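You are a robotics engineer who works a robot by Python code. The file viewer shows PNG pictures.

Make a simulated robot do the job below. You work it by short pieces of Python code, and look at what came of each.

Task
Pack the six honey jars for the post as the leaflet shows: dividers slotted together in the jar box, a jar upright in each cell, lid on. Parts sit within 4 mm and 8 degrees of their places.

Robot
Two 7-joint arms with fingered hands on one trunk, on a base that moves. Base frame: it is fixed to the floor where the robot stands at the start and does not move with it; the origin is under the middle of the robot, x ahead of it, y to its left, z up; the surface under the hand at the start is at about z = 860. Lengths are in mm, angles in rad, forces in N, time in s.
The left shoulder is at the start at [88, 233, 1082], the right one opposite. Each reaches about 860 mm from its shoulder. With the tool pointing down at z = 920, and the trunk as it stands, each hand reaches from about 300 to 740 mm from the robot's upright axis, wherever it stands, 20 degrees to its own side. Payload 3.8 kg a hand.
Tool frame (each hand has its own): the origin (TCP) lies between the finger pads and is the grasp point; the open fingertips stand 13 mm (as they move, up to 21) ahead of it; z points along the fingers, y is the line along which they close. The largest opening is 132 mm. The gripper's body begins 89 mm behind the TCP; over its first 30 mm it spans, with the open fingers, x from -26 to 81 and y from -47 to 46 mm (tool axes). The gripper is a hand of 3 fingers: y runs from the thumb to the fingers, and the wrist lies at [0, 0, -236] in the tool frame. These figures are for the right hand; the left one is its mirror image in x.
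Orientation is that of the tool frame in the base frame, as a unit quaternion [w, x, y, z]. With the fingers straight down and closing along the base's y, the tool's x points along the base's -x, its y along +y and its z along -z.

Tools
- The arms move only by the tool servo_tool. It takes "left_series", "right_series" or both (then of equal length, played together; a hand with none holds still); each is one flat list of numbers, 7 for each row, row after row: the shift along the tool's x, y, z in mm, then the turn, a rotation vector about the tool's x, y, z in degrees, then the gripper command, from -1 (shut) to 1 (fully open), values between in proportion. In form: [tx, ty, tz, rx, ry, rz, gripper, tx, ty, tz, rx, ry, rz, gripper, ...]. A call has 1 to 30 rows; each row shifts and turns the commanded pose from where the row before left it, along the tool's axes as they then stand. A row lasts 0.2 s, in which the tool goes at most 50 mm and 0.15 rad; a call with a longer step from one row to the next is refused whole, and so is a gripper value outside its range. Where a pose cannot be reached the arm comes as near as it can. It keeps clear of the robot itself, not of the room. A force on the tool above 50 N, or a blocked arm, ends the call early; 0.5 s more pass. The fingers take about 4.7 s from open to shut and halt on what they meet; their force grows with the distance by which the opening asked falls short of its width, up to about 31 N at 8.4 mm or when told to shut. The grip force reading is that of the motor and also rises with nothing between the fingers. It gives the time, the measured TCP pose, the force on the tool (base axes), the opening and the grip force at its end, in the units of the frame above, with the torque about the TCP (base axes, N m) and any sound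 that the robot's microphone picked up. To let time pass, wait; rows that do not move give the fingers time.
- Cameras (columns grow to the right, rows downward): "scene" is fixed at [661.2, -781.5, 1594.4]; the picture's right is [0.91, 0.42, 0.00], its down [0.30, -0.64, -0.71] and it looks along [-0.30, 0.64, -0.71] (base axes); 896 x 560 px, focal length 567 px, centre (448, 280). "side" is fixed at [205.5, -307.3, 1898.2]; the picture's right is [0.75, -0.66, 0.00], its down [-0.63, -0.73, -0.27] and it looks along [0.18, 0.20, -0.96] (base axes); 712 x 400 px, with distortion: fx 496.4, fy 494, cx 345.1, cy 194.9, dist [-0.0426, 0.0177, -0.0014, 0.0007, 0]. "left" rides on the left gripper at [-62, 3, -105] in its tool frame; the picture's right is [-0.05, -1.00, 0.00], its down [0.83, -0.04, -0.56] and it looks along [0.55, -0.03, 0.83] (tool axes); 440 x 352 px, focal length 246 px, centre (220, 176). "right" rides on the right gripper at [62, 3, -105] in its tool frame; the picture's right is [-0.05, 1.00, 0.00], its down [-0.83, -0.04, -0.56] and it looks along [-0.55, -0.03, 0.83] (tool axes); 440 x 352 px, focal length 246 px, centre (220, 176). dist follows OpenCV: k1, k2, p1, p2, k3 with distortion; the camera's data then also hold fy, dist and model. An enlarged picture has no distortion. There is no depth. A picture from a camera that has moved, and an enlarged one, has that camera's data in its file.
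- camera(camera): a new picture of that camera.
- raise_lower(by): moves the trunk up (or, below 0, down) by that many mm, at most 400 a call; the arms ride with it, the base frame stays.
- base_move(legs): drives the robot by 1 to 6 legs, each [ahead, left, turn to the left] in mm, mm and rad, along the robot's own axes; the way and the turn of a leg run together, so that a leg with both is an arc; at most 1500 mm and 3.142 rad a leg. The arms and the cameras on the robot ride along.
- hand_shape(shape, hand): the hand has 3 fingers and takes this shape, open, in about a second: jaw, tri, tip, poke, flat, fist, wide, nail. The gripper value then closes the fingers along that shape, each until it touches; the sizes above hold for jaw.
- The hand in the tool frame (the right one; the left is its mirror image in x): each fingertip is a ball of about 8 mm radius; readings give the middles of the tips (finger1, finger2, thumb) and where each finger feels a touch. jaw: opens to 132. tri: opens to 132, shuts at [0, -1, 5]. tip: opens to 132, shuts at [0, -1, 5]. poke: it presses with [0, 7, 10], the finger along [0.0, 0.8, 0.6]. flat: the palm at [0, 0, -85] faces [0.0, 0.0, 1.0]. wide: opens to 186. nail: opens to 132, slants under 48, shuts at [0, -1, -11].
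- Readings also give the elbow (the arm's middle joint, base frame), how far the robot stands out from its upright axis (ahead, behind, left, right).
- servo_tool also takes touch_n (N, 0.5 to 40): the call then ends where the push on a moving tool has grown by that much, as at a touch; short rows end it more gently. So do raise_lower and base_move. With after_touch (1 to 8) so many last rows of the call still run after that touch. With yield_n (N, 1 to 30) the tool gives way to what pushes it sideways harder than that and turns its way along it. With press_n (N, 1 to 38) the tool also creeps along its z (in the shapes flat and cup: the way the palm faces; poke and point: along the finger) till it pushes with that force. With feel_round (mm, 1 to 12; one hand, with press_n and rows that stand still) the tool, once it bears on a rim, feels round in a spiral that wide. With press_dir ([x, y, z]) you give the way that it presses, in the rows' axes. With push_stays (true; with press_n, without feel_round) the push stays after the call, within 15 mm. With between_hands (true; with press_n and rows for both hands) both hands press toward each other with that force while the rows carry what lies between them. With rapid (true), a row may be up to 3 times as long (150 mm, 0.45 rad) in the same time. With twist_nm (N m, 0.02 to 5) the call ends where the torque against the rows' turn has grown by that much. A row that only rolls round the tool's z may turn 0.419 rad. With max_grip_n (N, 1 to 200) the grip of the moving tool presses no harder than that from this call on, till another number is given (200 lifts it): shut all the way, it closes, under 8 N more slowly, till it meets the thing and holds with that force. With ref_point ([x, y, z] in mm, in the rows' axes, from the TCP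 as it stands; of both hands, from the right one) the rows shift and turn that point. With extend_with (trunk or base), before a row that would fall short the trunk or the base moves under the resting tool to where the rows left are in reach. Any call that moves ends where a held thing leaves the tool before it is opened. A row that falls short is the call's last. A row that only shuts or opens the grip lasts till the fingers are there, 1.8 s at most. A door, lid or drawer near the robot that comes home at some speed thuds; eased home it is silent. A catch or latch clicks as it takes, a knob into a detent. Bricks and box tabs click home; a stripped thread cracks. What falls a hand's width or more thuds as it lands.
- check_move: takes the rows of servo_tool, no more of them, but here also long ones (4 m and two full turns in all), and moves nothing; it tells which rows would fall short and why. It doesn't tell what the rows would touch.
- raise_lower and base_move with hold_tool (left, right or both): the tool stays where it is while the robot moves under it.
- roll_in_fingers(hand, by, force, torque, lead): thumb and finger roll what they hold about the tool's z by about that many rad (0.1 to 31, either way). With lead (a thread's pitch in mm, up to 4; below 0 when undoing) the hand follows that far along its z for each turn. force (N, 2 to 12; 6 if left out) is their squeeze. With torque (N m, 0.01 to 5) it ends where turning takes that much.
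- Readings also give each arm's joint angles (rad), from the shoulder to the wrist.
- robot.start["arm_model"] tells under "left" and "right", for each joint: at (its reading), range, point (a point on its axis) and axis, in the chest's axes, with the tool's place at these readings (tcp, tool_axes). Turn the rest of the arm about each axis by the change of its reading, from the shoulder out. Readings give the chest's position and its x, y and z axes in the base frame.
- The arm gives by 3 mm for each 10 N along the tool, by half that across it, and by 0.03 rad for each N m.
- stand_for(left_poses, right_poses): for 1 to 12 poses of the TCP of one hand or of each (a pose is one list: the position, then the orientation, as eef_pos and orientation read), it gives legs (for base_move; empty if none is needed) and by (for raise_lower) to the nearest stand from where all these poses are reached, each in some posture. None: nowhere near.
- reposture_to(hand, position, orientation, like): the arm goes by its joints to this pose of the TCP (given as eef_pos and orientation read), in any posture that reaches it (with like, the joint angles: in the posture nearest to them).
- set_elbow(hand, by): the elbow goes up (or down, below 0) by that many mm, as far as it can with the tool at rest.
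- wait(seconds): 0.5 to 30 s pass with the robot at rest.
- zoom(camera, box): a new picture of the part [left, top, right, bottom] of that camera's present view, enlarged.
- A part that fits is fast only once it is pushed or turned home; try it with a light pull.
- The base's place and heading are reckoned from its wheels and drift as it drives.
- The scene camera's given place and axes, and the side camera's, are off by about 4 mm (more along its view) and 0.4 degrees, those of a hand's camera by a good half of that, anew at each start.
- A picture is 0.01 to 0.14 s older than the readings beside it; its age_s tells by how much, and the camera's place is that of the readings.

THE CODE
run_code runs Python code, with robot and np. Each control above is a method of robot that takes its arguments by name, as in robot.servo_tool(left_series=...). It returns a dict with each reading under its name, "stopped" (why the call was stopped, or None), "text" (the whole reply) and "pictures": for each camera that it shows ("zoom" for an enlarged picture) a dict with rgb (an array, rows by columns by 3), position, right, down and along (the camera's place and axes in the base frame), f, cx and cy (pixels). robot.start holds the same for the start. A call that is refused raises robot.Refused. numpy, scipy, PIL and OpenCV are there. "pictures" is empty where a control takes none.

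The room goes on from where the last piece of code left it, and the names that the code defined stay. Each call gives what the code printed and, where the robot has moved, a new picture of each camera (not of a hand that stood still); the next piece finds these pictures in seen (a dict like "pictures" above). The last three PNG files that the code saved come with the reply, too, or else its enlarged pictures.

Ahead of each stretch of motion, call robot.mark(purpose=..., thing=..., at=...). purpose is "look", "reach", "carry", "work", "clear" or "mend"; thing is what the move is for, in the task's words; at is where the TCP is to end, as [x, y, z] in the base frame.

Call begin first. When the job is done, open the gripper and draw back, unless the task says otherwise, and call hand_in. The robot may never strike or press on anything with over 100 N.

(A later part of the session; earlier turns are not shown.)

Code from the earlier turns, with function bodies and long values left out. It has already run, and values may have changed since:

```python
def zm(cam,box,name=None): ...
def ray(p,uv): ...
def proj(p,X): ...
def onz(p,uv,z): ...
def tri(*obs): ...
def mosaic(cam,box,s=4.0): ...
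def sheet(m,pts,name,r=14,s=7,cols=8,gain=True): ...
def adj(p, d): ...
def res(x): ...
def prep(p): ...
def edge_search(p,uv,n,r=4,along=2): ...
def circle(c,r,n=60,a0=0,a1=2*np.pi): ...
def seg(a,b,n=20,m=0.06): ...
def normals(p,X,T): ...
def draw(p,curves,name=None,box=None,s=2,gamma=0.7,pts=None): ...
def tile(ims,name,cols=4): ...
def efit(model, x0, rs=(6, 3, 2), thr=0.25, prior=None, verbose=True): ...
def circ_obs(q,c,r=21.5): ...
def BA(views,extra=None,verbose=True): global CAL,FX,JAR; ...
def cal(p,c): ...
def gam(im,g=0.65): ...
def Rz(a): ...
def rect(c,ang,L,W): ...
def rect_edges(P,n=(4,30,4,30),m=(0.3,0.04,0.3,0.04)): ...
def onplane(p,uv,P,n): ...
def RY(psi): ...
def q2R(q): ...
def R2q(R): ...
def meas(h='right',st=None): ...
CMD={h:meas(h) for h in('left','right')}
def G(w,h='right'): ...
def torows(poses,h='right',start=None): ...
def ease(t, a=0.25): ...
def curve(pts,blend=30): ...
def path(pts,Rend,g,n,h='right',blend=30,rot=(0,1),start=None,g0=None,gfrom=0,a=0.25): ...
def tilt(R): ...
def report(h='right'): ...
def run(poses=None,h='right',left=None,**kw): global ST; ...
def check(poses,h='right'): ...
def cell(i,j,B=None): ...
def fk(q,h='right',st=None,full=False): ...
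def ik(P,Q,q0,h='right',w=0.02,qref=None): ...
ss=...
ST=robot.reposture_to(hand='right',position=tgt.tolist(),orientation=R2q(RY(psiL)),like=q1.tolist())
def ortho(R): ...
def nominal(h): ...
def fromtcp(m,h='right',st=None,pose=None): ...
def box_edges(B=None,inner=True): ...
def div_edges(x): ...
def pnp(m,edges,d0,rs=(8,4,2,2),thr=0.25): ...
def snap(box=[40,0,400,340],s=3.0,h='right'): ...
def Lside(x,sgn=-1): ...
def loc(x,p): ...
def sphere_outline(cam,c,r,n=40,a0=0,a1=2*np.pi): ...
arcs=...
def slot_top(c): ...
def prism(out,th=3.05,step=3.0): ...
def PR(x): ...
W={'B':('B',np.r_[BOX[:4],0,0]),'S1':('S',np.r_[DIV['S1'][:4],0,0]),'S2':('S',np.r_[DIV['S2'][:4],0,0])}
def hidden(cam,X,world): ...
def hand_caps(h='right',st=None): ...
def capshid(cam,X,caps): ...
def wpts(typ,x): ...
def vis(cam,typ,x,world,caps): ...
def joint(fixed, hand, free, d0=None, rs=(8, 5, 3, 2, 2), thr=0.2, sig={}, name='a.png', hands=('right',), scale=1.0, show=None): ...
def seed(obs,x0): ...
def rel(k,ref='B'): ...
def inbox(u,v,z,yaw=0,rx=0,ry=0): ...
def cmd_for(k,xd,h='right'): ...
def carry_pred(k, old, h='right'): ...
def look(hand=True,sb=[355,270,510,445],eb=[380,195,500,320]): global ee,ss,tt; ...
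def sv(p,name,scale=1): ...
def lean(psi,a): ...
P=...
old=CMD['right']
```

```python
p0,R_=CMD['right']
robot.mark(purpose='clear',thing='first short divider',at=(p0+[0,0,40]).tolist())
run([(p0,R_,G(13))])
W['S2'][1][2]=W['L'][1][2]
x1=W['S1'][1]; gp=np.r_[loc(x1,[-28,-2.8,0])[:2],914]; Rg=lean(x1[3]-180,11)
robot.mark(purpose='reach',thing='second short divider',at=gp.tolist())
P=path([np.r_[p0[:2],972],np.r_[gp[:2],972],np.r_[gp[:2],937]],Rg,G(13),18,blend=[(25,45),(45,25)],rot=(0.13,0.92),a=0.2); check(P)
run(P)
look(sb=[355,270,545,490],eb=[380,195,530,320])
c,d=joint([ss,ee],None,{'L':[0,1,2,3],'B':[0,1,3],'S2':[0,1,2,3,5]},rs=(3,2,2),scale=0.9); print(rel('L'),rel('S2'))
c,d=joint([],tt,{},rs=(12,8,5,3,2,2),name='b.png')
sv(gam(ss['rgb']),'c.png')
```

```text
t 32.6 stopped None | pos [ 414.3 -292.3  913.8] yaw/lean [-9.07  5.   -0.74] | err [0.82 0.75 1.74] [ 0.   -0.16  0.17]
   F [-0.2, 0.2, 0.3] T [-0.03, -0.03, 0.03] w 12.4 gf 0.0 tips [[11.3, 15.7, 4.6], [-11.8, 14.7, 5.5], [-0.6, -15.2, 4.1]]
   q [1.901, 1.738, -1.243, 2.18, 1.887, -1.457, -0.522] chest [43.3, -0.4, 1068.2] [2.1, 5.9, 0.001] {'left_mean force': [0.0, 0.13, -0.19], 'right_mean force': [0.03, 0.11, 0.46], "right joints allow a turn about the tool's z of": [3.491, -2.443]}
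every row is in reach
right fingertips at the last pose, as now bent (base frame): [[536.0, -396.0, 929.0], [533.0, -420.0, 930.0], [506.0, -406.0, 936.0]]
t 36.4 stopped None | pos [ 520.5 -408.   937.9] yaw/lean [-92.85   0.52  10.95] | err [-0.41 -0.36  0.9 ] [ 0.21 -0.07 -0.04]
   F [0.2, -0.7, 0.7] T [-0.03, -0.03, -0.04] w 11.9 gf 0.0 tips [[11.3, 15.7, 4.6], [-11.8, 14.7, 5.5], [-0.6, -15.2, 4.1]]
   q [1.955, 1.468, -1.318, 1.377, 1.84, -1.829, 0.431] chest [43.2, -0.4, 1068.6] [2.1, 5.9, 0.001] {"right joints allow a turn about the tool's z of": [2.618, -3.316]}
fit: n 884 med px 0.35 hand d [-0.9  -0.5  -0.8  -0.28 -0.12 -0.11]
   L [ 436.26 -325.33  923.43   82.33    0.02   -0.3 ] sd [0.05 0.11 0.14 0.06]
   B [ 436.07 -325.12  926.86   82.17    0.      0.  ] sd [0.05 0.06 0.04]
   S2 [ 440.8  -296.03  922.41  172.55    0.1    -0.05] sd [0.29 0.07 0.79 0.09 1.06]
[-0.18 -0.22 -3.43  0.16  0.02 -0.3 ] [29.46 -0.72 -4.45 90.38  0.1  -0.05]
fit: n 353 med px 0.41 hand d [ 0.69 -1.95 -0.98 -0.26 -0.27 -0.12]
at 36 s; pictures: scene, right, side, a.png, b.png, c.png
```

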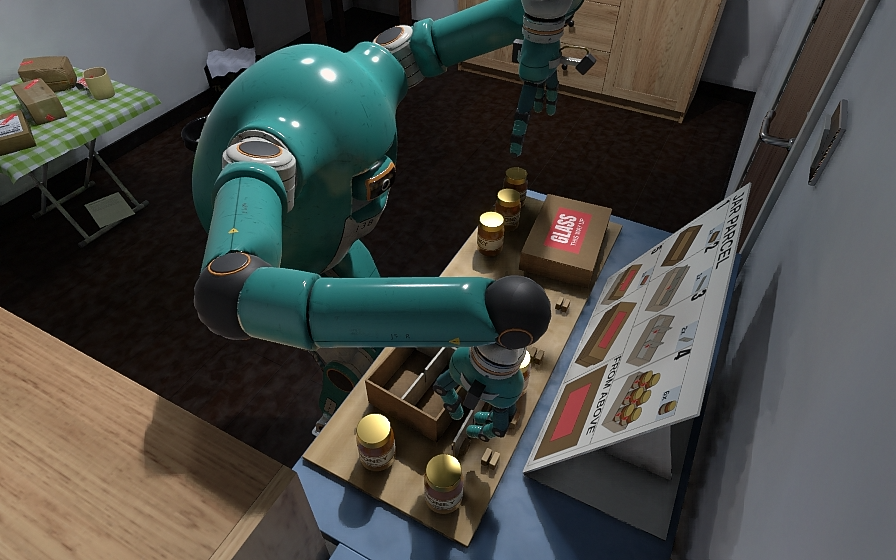

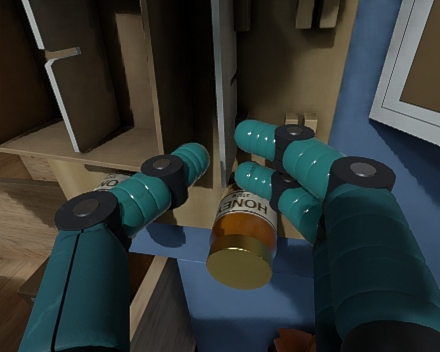

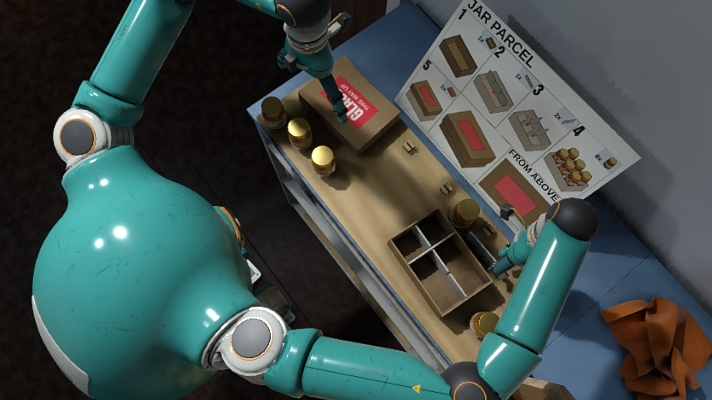

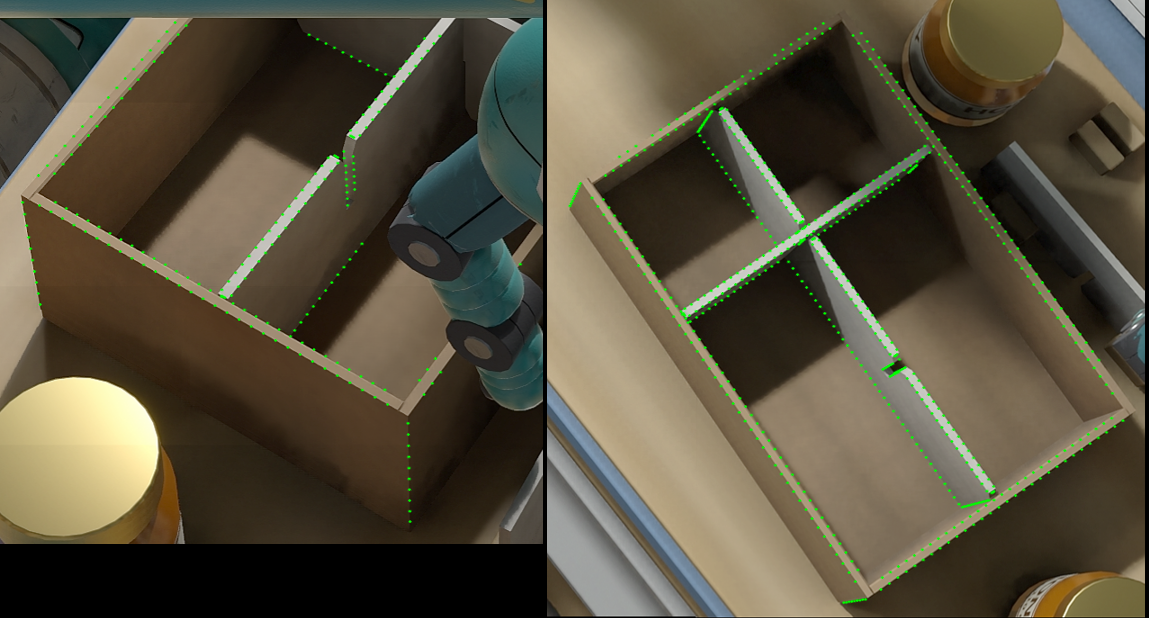

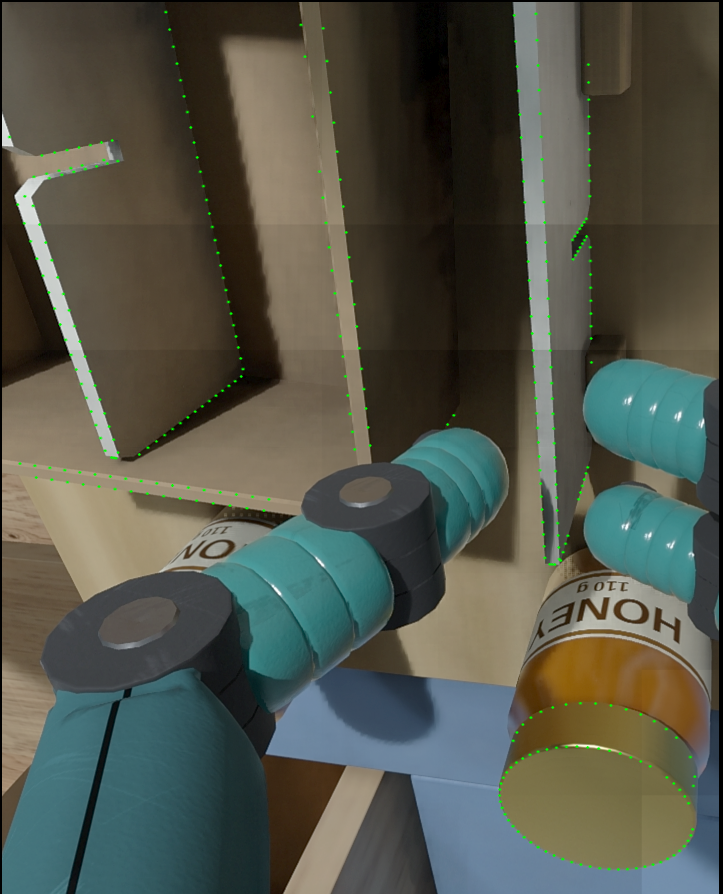

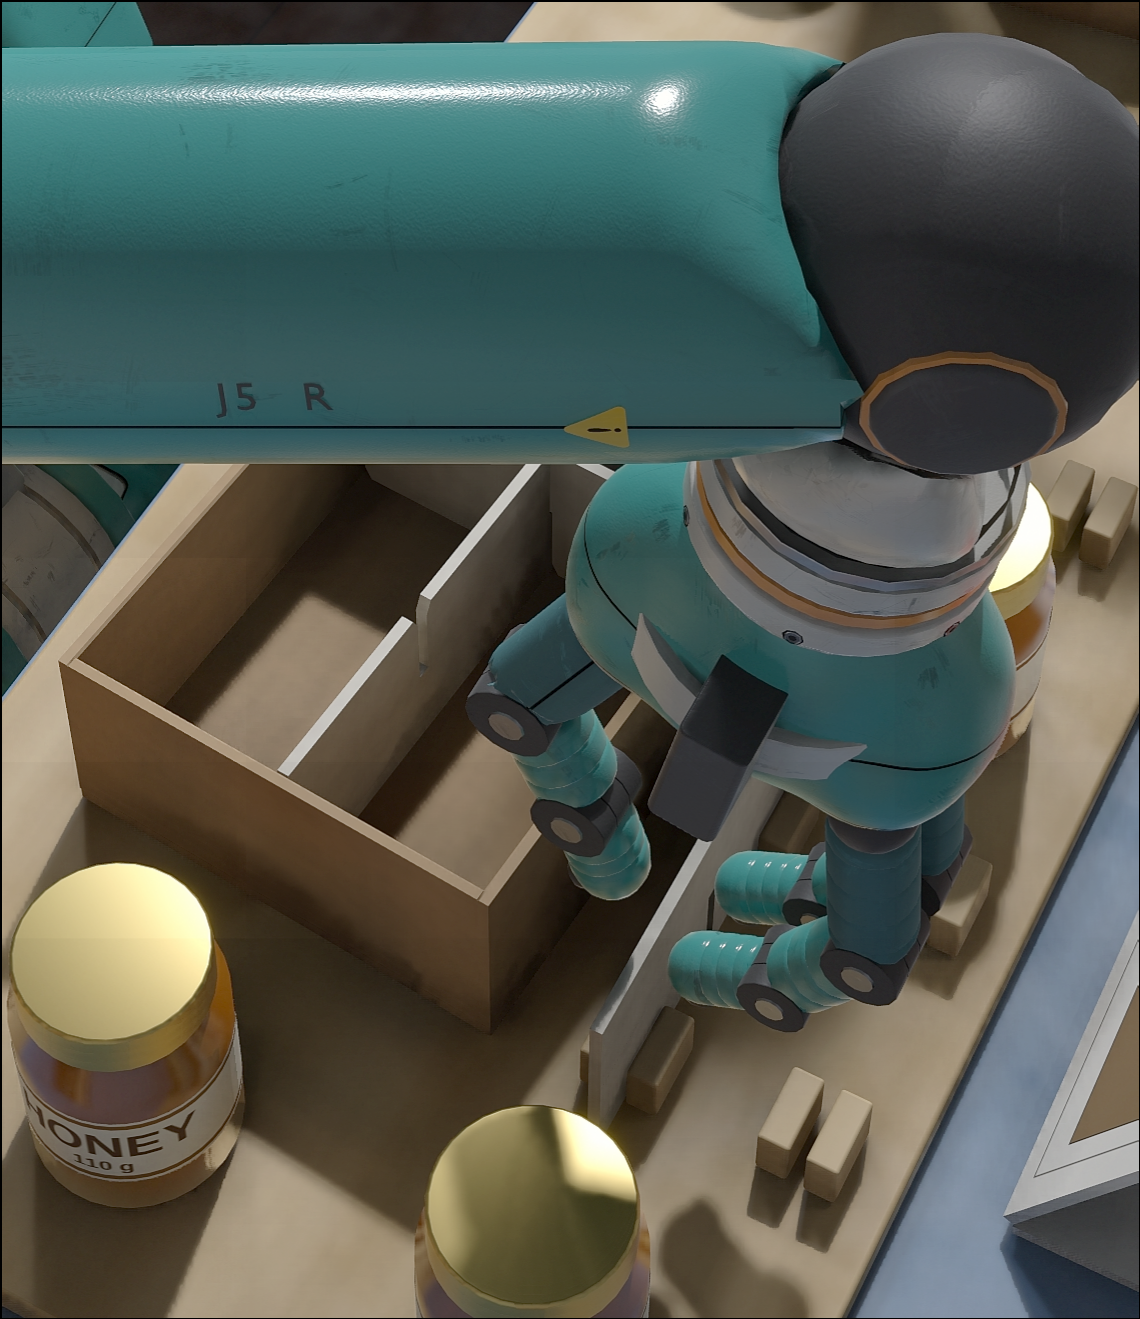

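```python
W['S2'][1][2]=923.3; W['L'][1][2]=923.3; W['L'][1][5]=0
p,R=meas(); tips=[p+R@np.array(t) for t in ST['right_fingertips']]; R1=Rz(x1[3]); fit=[]
prep(c);prep(ss)
for t,(a,b),r0 in zip(tips,arcs,(7.5,7.5,8.5)):
    x=efit(lambda x:[(c,*sphere_outline(c,x[:3].copy(),r0,25,*a)),(ss,*sphere_outline(ss,x[:3].copy(),r0,25,*b))],t,rs=(9,5,3,2)); fit.append(x)
    print('tip in tool',R.T@(x[:3]-p),'rel divider',R1.T@(x[:3]-x1[:3]))
k1=onplane(ss,(566,828),fit[2]-R[:,0]*9,R[:,0]); k2=onplane(c,(365,492),fit[2]+R[:,0]*9,R[:,0])
pb,Rb=PR(W['B'][1])
for k in(k1,k2):
    q=Rb.T@(k-[0,0,23]-pb); print('knuckle rel divider',R1.T@(k-x1[:3]),'after descent, from rim edge',q[1]+60.7,q[2],np.hypot(q[1]+60.7,q[2]))
```

```text
n 50 median px 0.28
tip in tool [13.01 15.2   4.94] rel divider [-15.32 -16.34  11.06]
  n 50 median px 0.3
tip in tool [-10.31  14.86   4.22] rel divider [-38.65 -16.23  11.84]
  n 50 median px 0.29
tip in tool [  1.35 -13.56   4.52] rel divider [-27.08  11.76  16.94]
knuckle rel divider [-36.1   18.81  37.7 ] after descent, from rim edge -13.733773032438236 6.934454416872313 15.38516102503343
knuckle rel divider [-18.1   19.    37.14] after descent, from rim edge -12.04467423921703 6.379108106121066 13.629644080402022
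at 36 s; pictures: none, as the robot has not moved
```

```python
g1=np.r_[loc(x1,[-28,-1.3,0])[:2],912.5]; g2=np.r_[loc(x1,[-28,-0.6,0])[:2],912.3]
P=path([g1+[0,0,16],g1],Rg,G(13),4,blend=4)+[(g2,Rg,-1),(g2,Rg,-1)]
run(P,max_grip_n=16)
look(sb=[355,270,545,490],eb=[380,195,530,320])
c,d=joint([ss,ee],tt,{'S1':[0,1,2,3,4,5],'B':[0,1,3]},rs=(8,5,3,2,2),scale=0.9)
sv(gam(tt['rgb'],.8),'b.png',0.7)
```

```text
t 38.6 stopped None | pos [ 520.  -407.5  911.8] yaw/lean [-92.85   0.6   10.87] | err [ 1.29  0.02 -0.5 ] [ 0.21  0.01 -0.12]
   F [0.6, 0.0, 0.4] T [0.0, -0.03, 0.0] w 0.3 gf 15.9 tips [[11.9, 7.7, 4.6], [-11.6, 8.7, 4.8], [0.0, -7.3, 4.1]]
   q [1.943, 1.478, -1.377, 1.408, 1.85, -1.754, 0.433] chest [43.4, -0.4, 1068.5] [2.1, 5.9, 0.001] {'right_touch': [[11.5, 2.8, 5.6], [-10.8, 3.1, 7.1], [-0.4, -1.3, 4.0]], "right joints allow a turn about the tool's z of": [2.618, -3.316]}
fit: n 772 med px 0.38 hand d [-0.75 -0.7  -1.16 -0.26 -0.19 -0.2 ]
   S1 [ 519.24 -379.48  920.4    87.08    0.29   -0.2 ] sd [0.08 0.14 0.3  0.1  0.13 0.28]
   B [ 436.07 -325.11  926.86   82.17    0.      0.  ] sd [0.05 0.06 0.04]
at 39 s; pictures: scene, right, side, a.png, b.png
```

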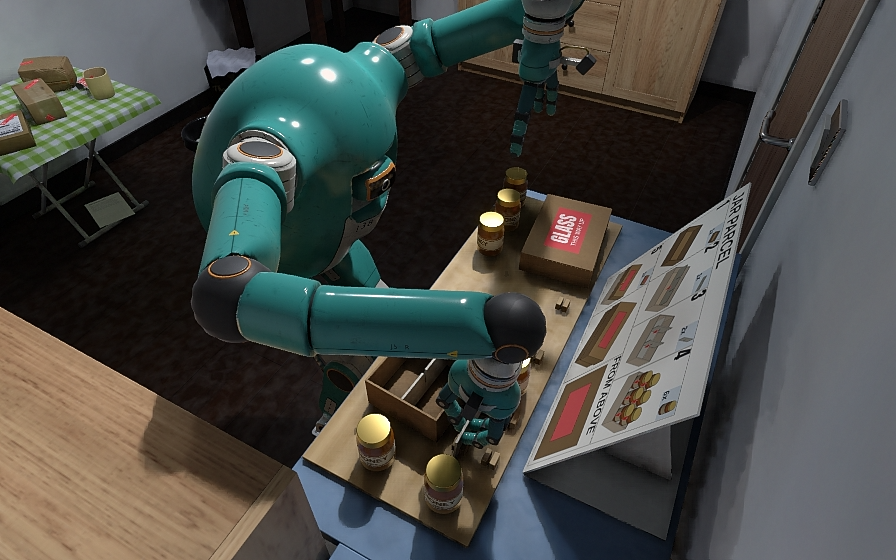

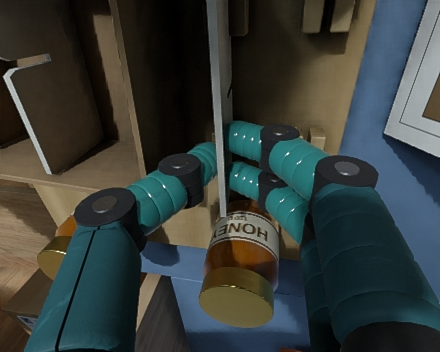

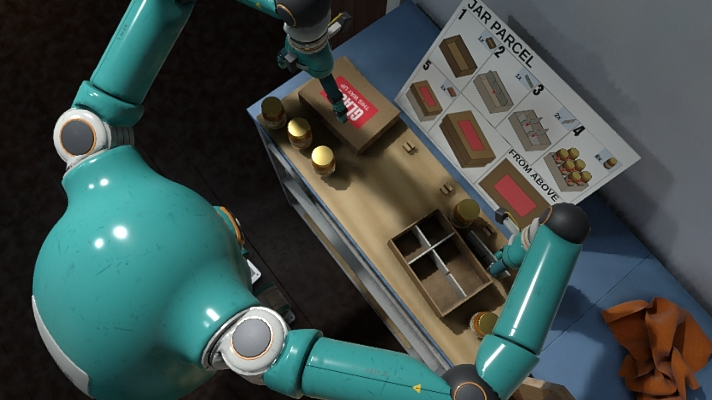

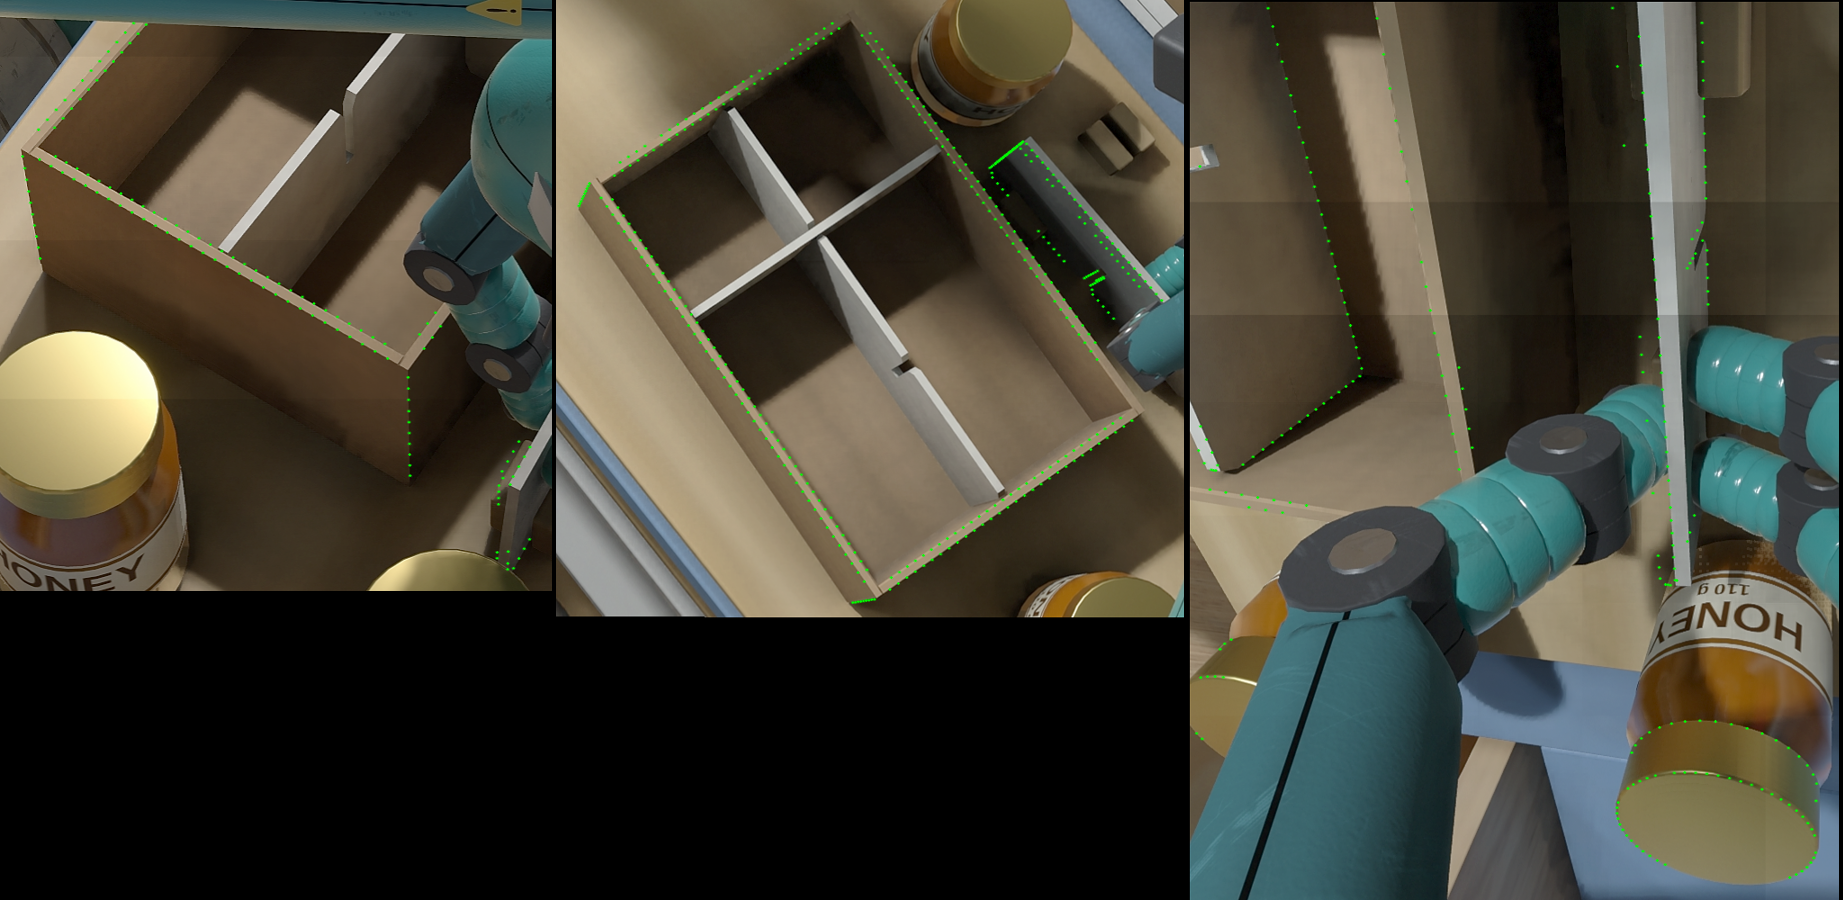

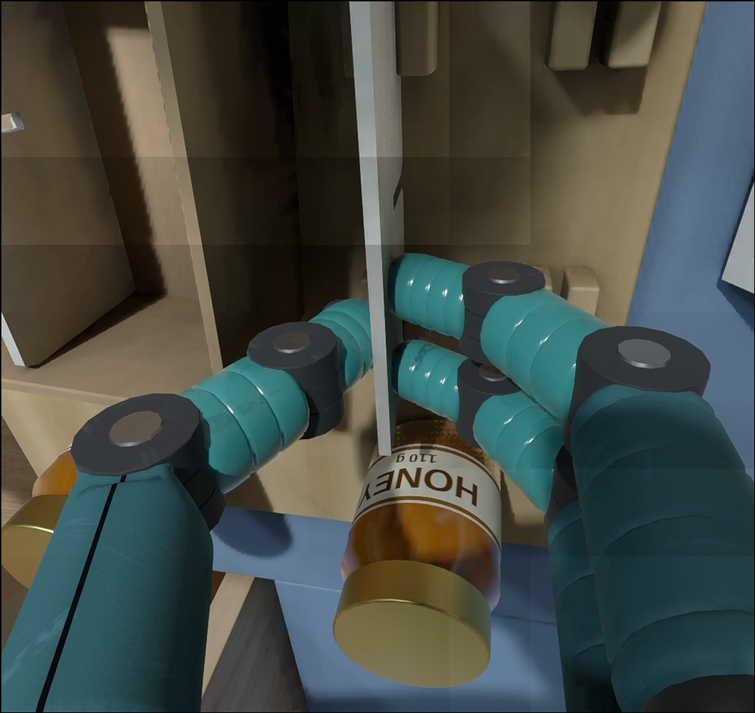

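```python
old=CMD['right']; B=W['B'][1]
pt=inbox(-29.8,-28,49)[:3]; Rt=lean(B[3]-90,-1)
robot.mark(purpose='carry',thing='second short divider',at=(pt-[0,0,61]).tolist())
P=path([np.r_[old[0][:2],1002],np.r_[pt[:2],1002],pt],Rt,-1,24,blend=[(22,35),(35,20)],rot=(0.42,1.0),a=0.12); check(P)
r_=np.array(torows(P)).reshape(-1,7); print(np.linalg.norm(r_[:,3:6],axis=1), [round(p[0][2]) for p in P])
assert np.linalg.norm(r_[:,3:6],axis=1).max()<8.5
run(P)
W['S1']=('S',inbox(-29.8,0,57,90))
look(sb=[355,270,520,450])
sv(gam(tt['rgb'],.8),'a.png'); sv(gam(ss['rgb']),'b.png'); sv(gam(ee['rgb']),'c.png')
```

```text
every row is in reach
right fingertips at the last pose, as now bent (base frame): [[449.0, -348.0, 971.0], [473.0, -351.0, 971.0], [459.0, -365.0, 972.0]]
[0.   0.   0.   0.   0.   0.   0.   0.   0.   0.   4.84 7.01 7.01 7.01 7.01 7.01 7.01 7.01 7.01 7.01 7.01 6.07 3.65 1.22] [914, 918, 925, 933, 941, 950, 958, 966, 974, 982, 990, 996, 999, 1001, 1002, 1002, 1002, 1001, 999, 995, 988, 982, 977, 976]
t 43.7 stopped None | pos [ 460.9 -357.4  975.4] yaw/lean [-7.68  0.92  0.05] | err [ 1.15  1.04 -0.46] [ 0.14 -0.07  0.19]
   F [-1.1, 0.8, -0.3] T [-0.04, 0.01, 0.02] w 0.3 gf 16.4 tips [[11.9, 7.7, 4.6], [-11.6, 8.7, 4.8], [0.0, -7.3, 4.1]]
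   q [1.953, 1.702, -1.164, 1.873, 1.892, -1.716, -0.763] chest [43.2, 1.1, 1066.7] [2.1, 5.9, 0.001] {'right_touch': [[12.3, 3.2, 5.4], [-10.9, 1.7, 4.6], [0.0, -0.6, 3.7]], "right joints allow a turn about the tool's z of": [3.665, -2.269]}
at 44 s; pictures: scene, right, side, a.png, b.png, c.png
```

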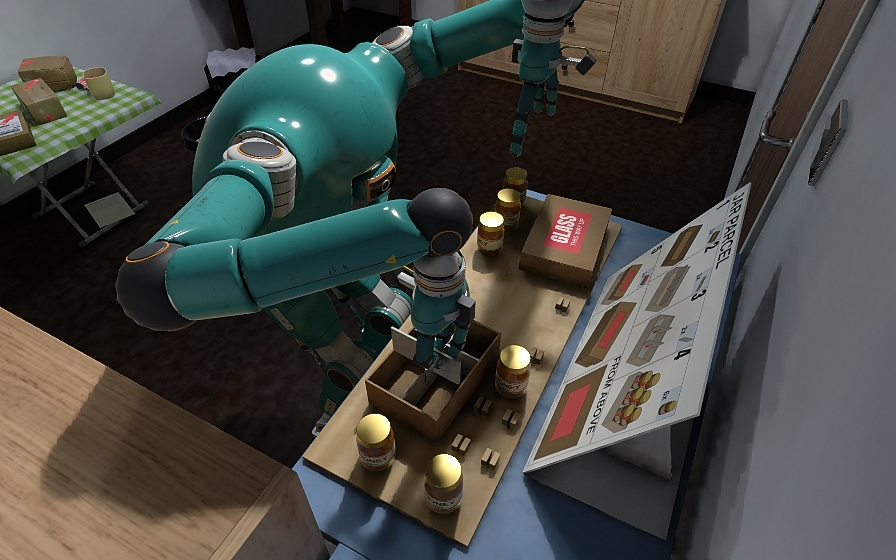

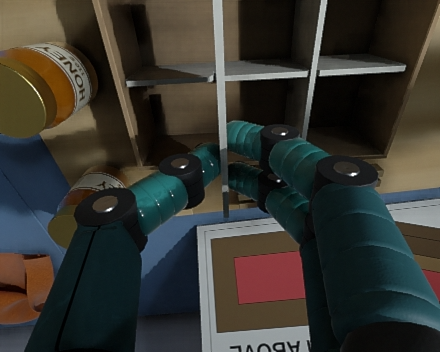

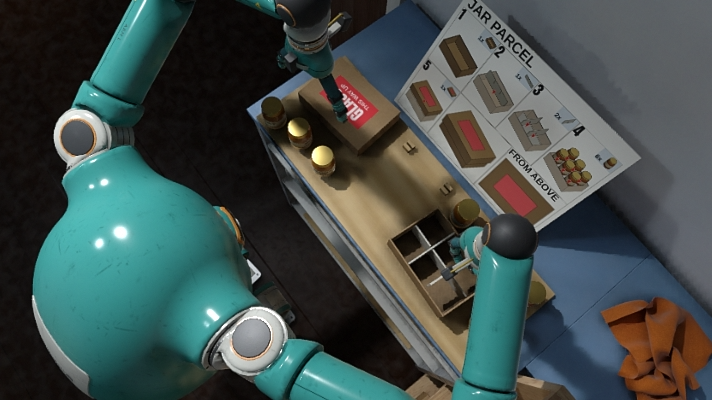

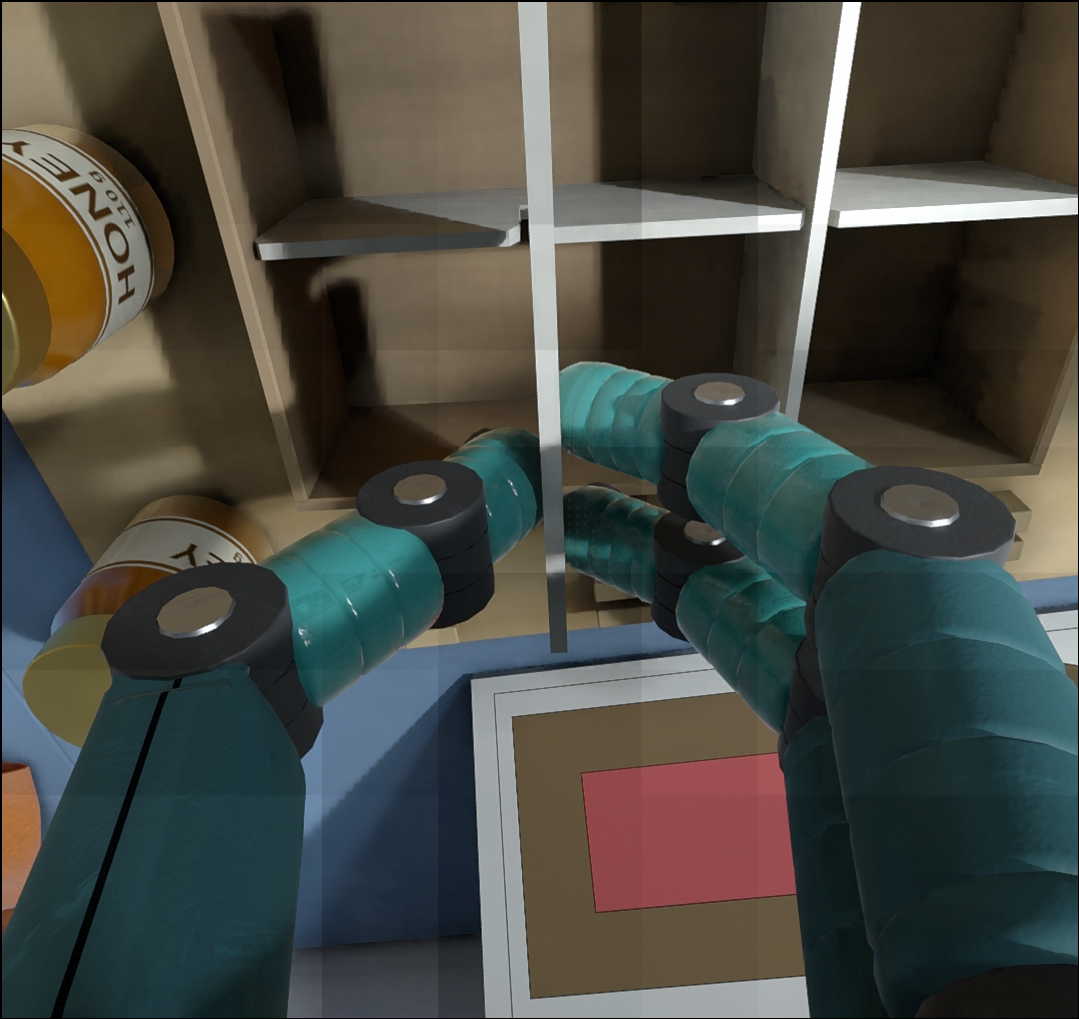

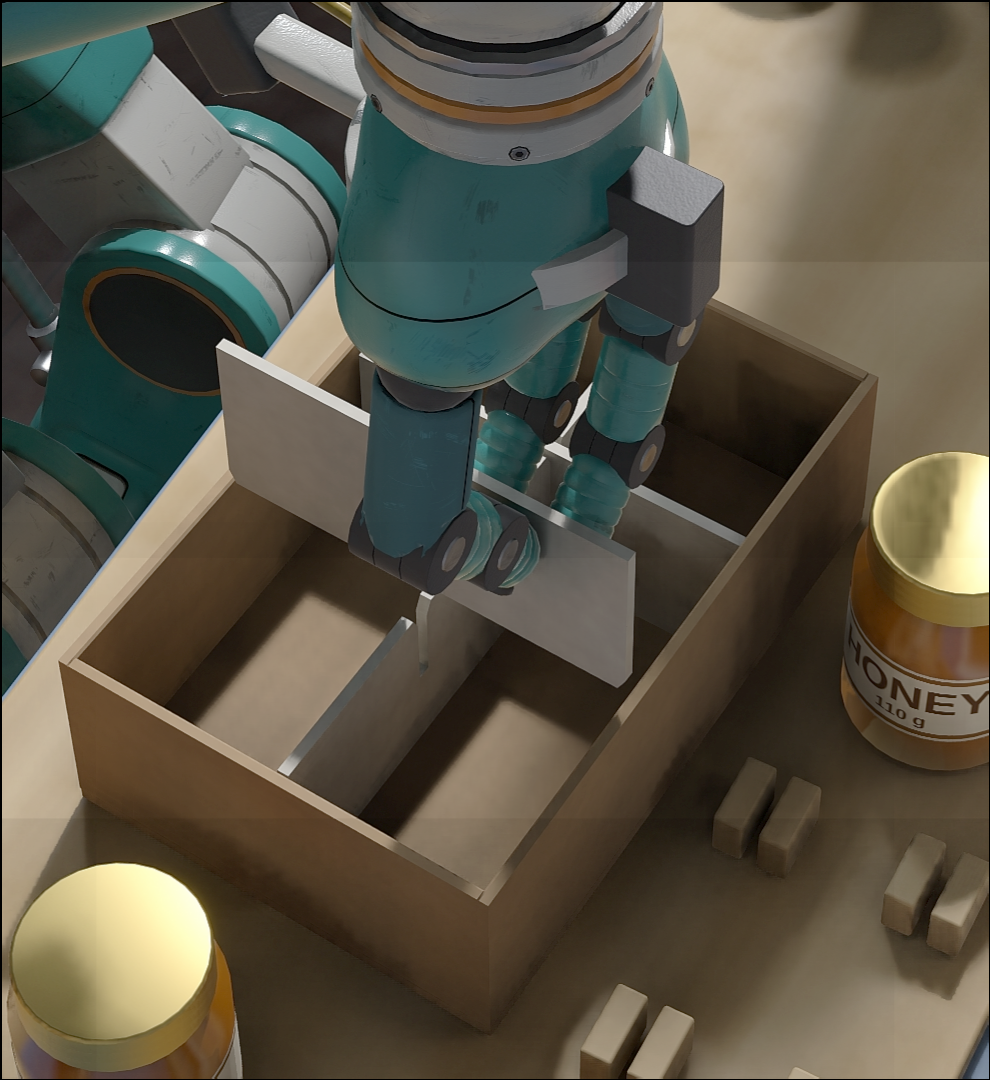

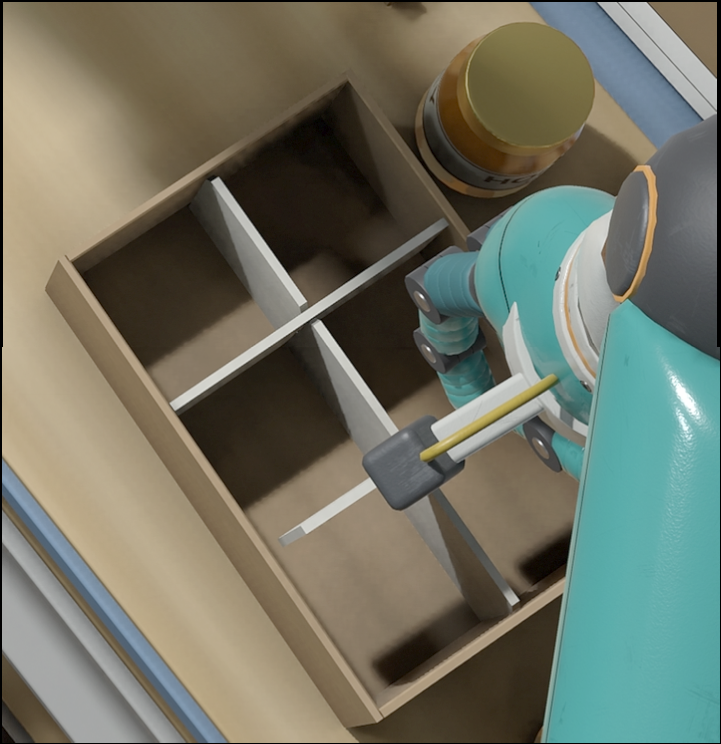

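```python
obs=[(ss,(57,1.5,0),(216,347)),(ss,(57,-1.5,0),(223,339)),(ss,(-57,1.5,0),(629,562)),(ss,(-57,-1.5,0),(635,553)),(ss,(-55,1.5,-50),(617,687)),(ss,(55,1.5,-50),(235,481)),(ee,(57,-1.5,0),(299,527)),(ee,(57,1.5,0),(304,534)),(ee,(57,1.5,-46),(284,547))]
W.pop('S1'); xs=seed(obs,inbox(-29.8,0,57,90))
c,d=joint([],tt,{},rs=(12,8,4,2),name=None); W['S1']=('S',xs)
c,d=joint([ss,ee],tt,{'S1':[0,1,2,3,4,5],'L':[0,1,3],'B':[0,1,3],'S2':[0,1,2,3]},d0=d,rs=(4,3,2,2),scale=0.9); print(rel('S1'),rel('L'),rel('S2'))
```

```text
seed [ 433.58 -352.29  982.9   171.83    0.06   -0.  ] 2.4691036837292586
fit: n 378 med px 0.42 hand d [-0.7  -0.61 -1.62 -0.2  -0.11 -0.14]
fit: n 1400 med px 0.36 hand d [ 0.09 -0.79 -1.35 -0.24 -0.34 -0.21]
   S1 [ 433.51 -352.06  982.45  171.88    0.21    0.17] sd [0.1  0.11 0.19 0.07 0.14 0.15]
   L [ 436.31 -325.42  923.3    82.3     0.02    0.  ] sd [0.05 0.1  0.04]
   B [ 436.04 -325.18  926.86   82.19    0.      0.  ] sd [0.05 0.05 0.04]
   S2 [ 440.78 -296.02  922.68  172.55    0.1    -0.05] sd [0.29 0.07 0.26 0.09]
[-26.97  -1.15  55.59  89.68   0.21   0.17] [-0.2  -0.31 -3.56  0.11  0.02  0.  ] [29.53 -0.74 -4.18 90.36  0.1  -0.05]
at 44 s; pictures: a.png
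```

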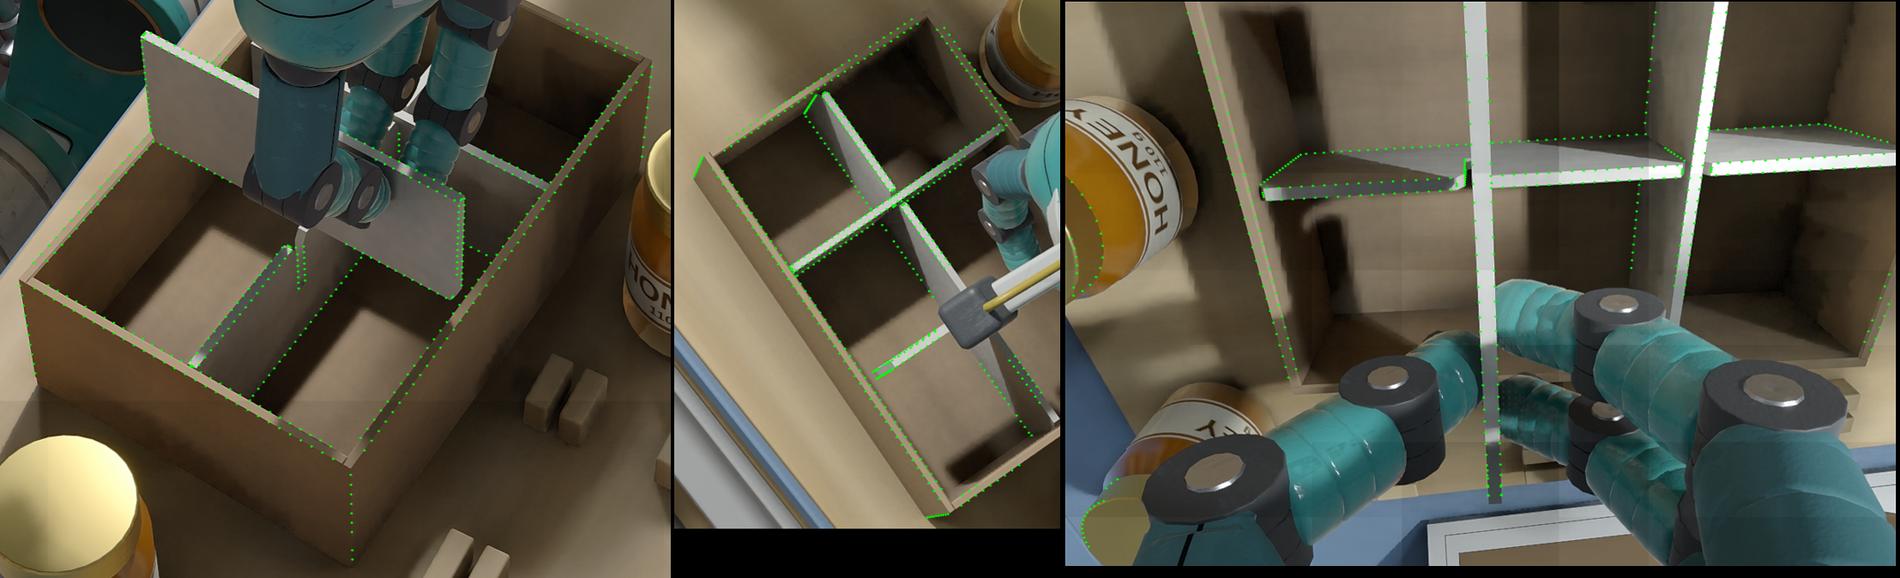

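```python
old=CMD['right']
P=[(*cmd_for('S1',inbox(u,0.15,z,90)),-1) for u,z in((-29,54),(-29.8,51),(-29.8,46),(-29.8,39),(-29.8,31),(-29.8,24),(-29.8,20),(-29.8,16),(-29.8,10),(-29.8,4),(-29.8,0),(-29.8,-2.5),(-29.8,-4.2),(-29.8,-5.4))]
run(P,touch_n=7); carry_pred('S1',old); print(ST['text'] if ST['stopped'] else '')
look(sb=[355,270,520,450]); print('pred',rel('S1')); W['S1'][1][2]=max(W['S1'][1][2],923.2)
c,d=joint([ss,ee],tt,{'S1':[0,1,2,3,4,5],'L':[0,1,3],'B':[0,1,3],'S2':[0,1,3]},rs=(8,6,4,3,2,2),scale=0.8); print(rel('S1'),rel('L'),rel('S2'))
sv(gam(tt['rgb']),'c.png',0.8)
```

```text
t 47.2 stopped None | pos [ 459.  -361.1  916.2] yaw/lean [-7.8   0.91 -0.06] | err [ 0.9  -0.21  1.41] [-0.29 -0.31 -0.07]
   F [0.2, -0.4, 1.5] T [-0.01, 0.02, 0.03] w 0.3 gf 15.8 tips [[11.9, 7.7, 4.6], [-11.6, 8.7, 4.8], [-0.5, -6.4, 3.5]]
   q [1.887, 1.724, -1.278, 1.944, 1.831, -1.543, -0.766] chest [43.0, 1.1, 1067.0] [2.1, 5.9, 0.001] {'right_touch': [[11.8, 2.7, 5.1], [-10.8, 1.8, 4.3], [0.6, 0.1, 4.4]], "right joints allow a turn about the tool's z of": [3.665, -2.094]}

pred [-29.8    0.15  -5.4   90.    -0.     0.  ]
fit: n 1027 med px 0.34 hand d [-1.29 -1.17 -2.07 -0.45  0.03 -0.06]
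   S1 [ 431.94 -354.94  922.52  171.87    0.34   -0.03] sd [0.29 0.12 0.17 0.18 0.15 0.33]
   L [ 436.24 -325.83  923.3    82.26    0.02    0.  ] sd [0.07 0.12 0.07]
   B [ 436.06 -325.18  926.86   82.19    0.      0.  ] sd [0.05 0.05 0.04]
   S2 [ 440.77 -296.06  922.68  172.58    0.1    -0.05] sd [0.29 0.07 0.1 ]
[-30.05   0.03  -4.34  89.68   0.34  -0.03] [-0.62 -0.28 -3.56  0.07  0.02  0.  ] [29.49 -0.71 -4.18 90.39  0.1  -0.05]
at 47 s; pictures: scene, right, side, a.png, c.png
```

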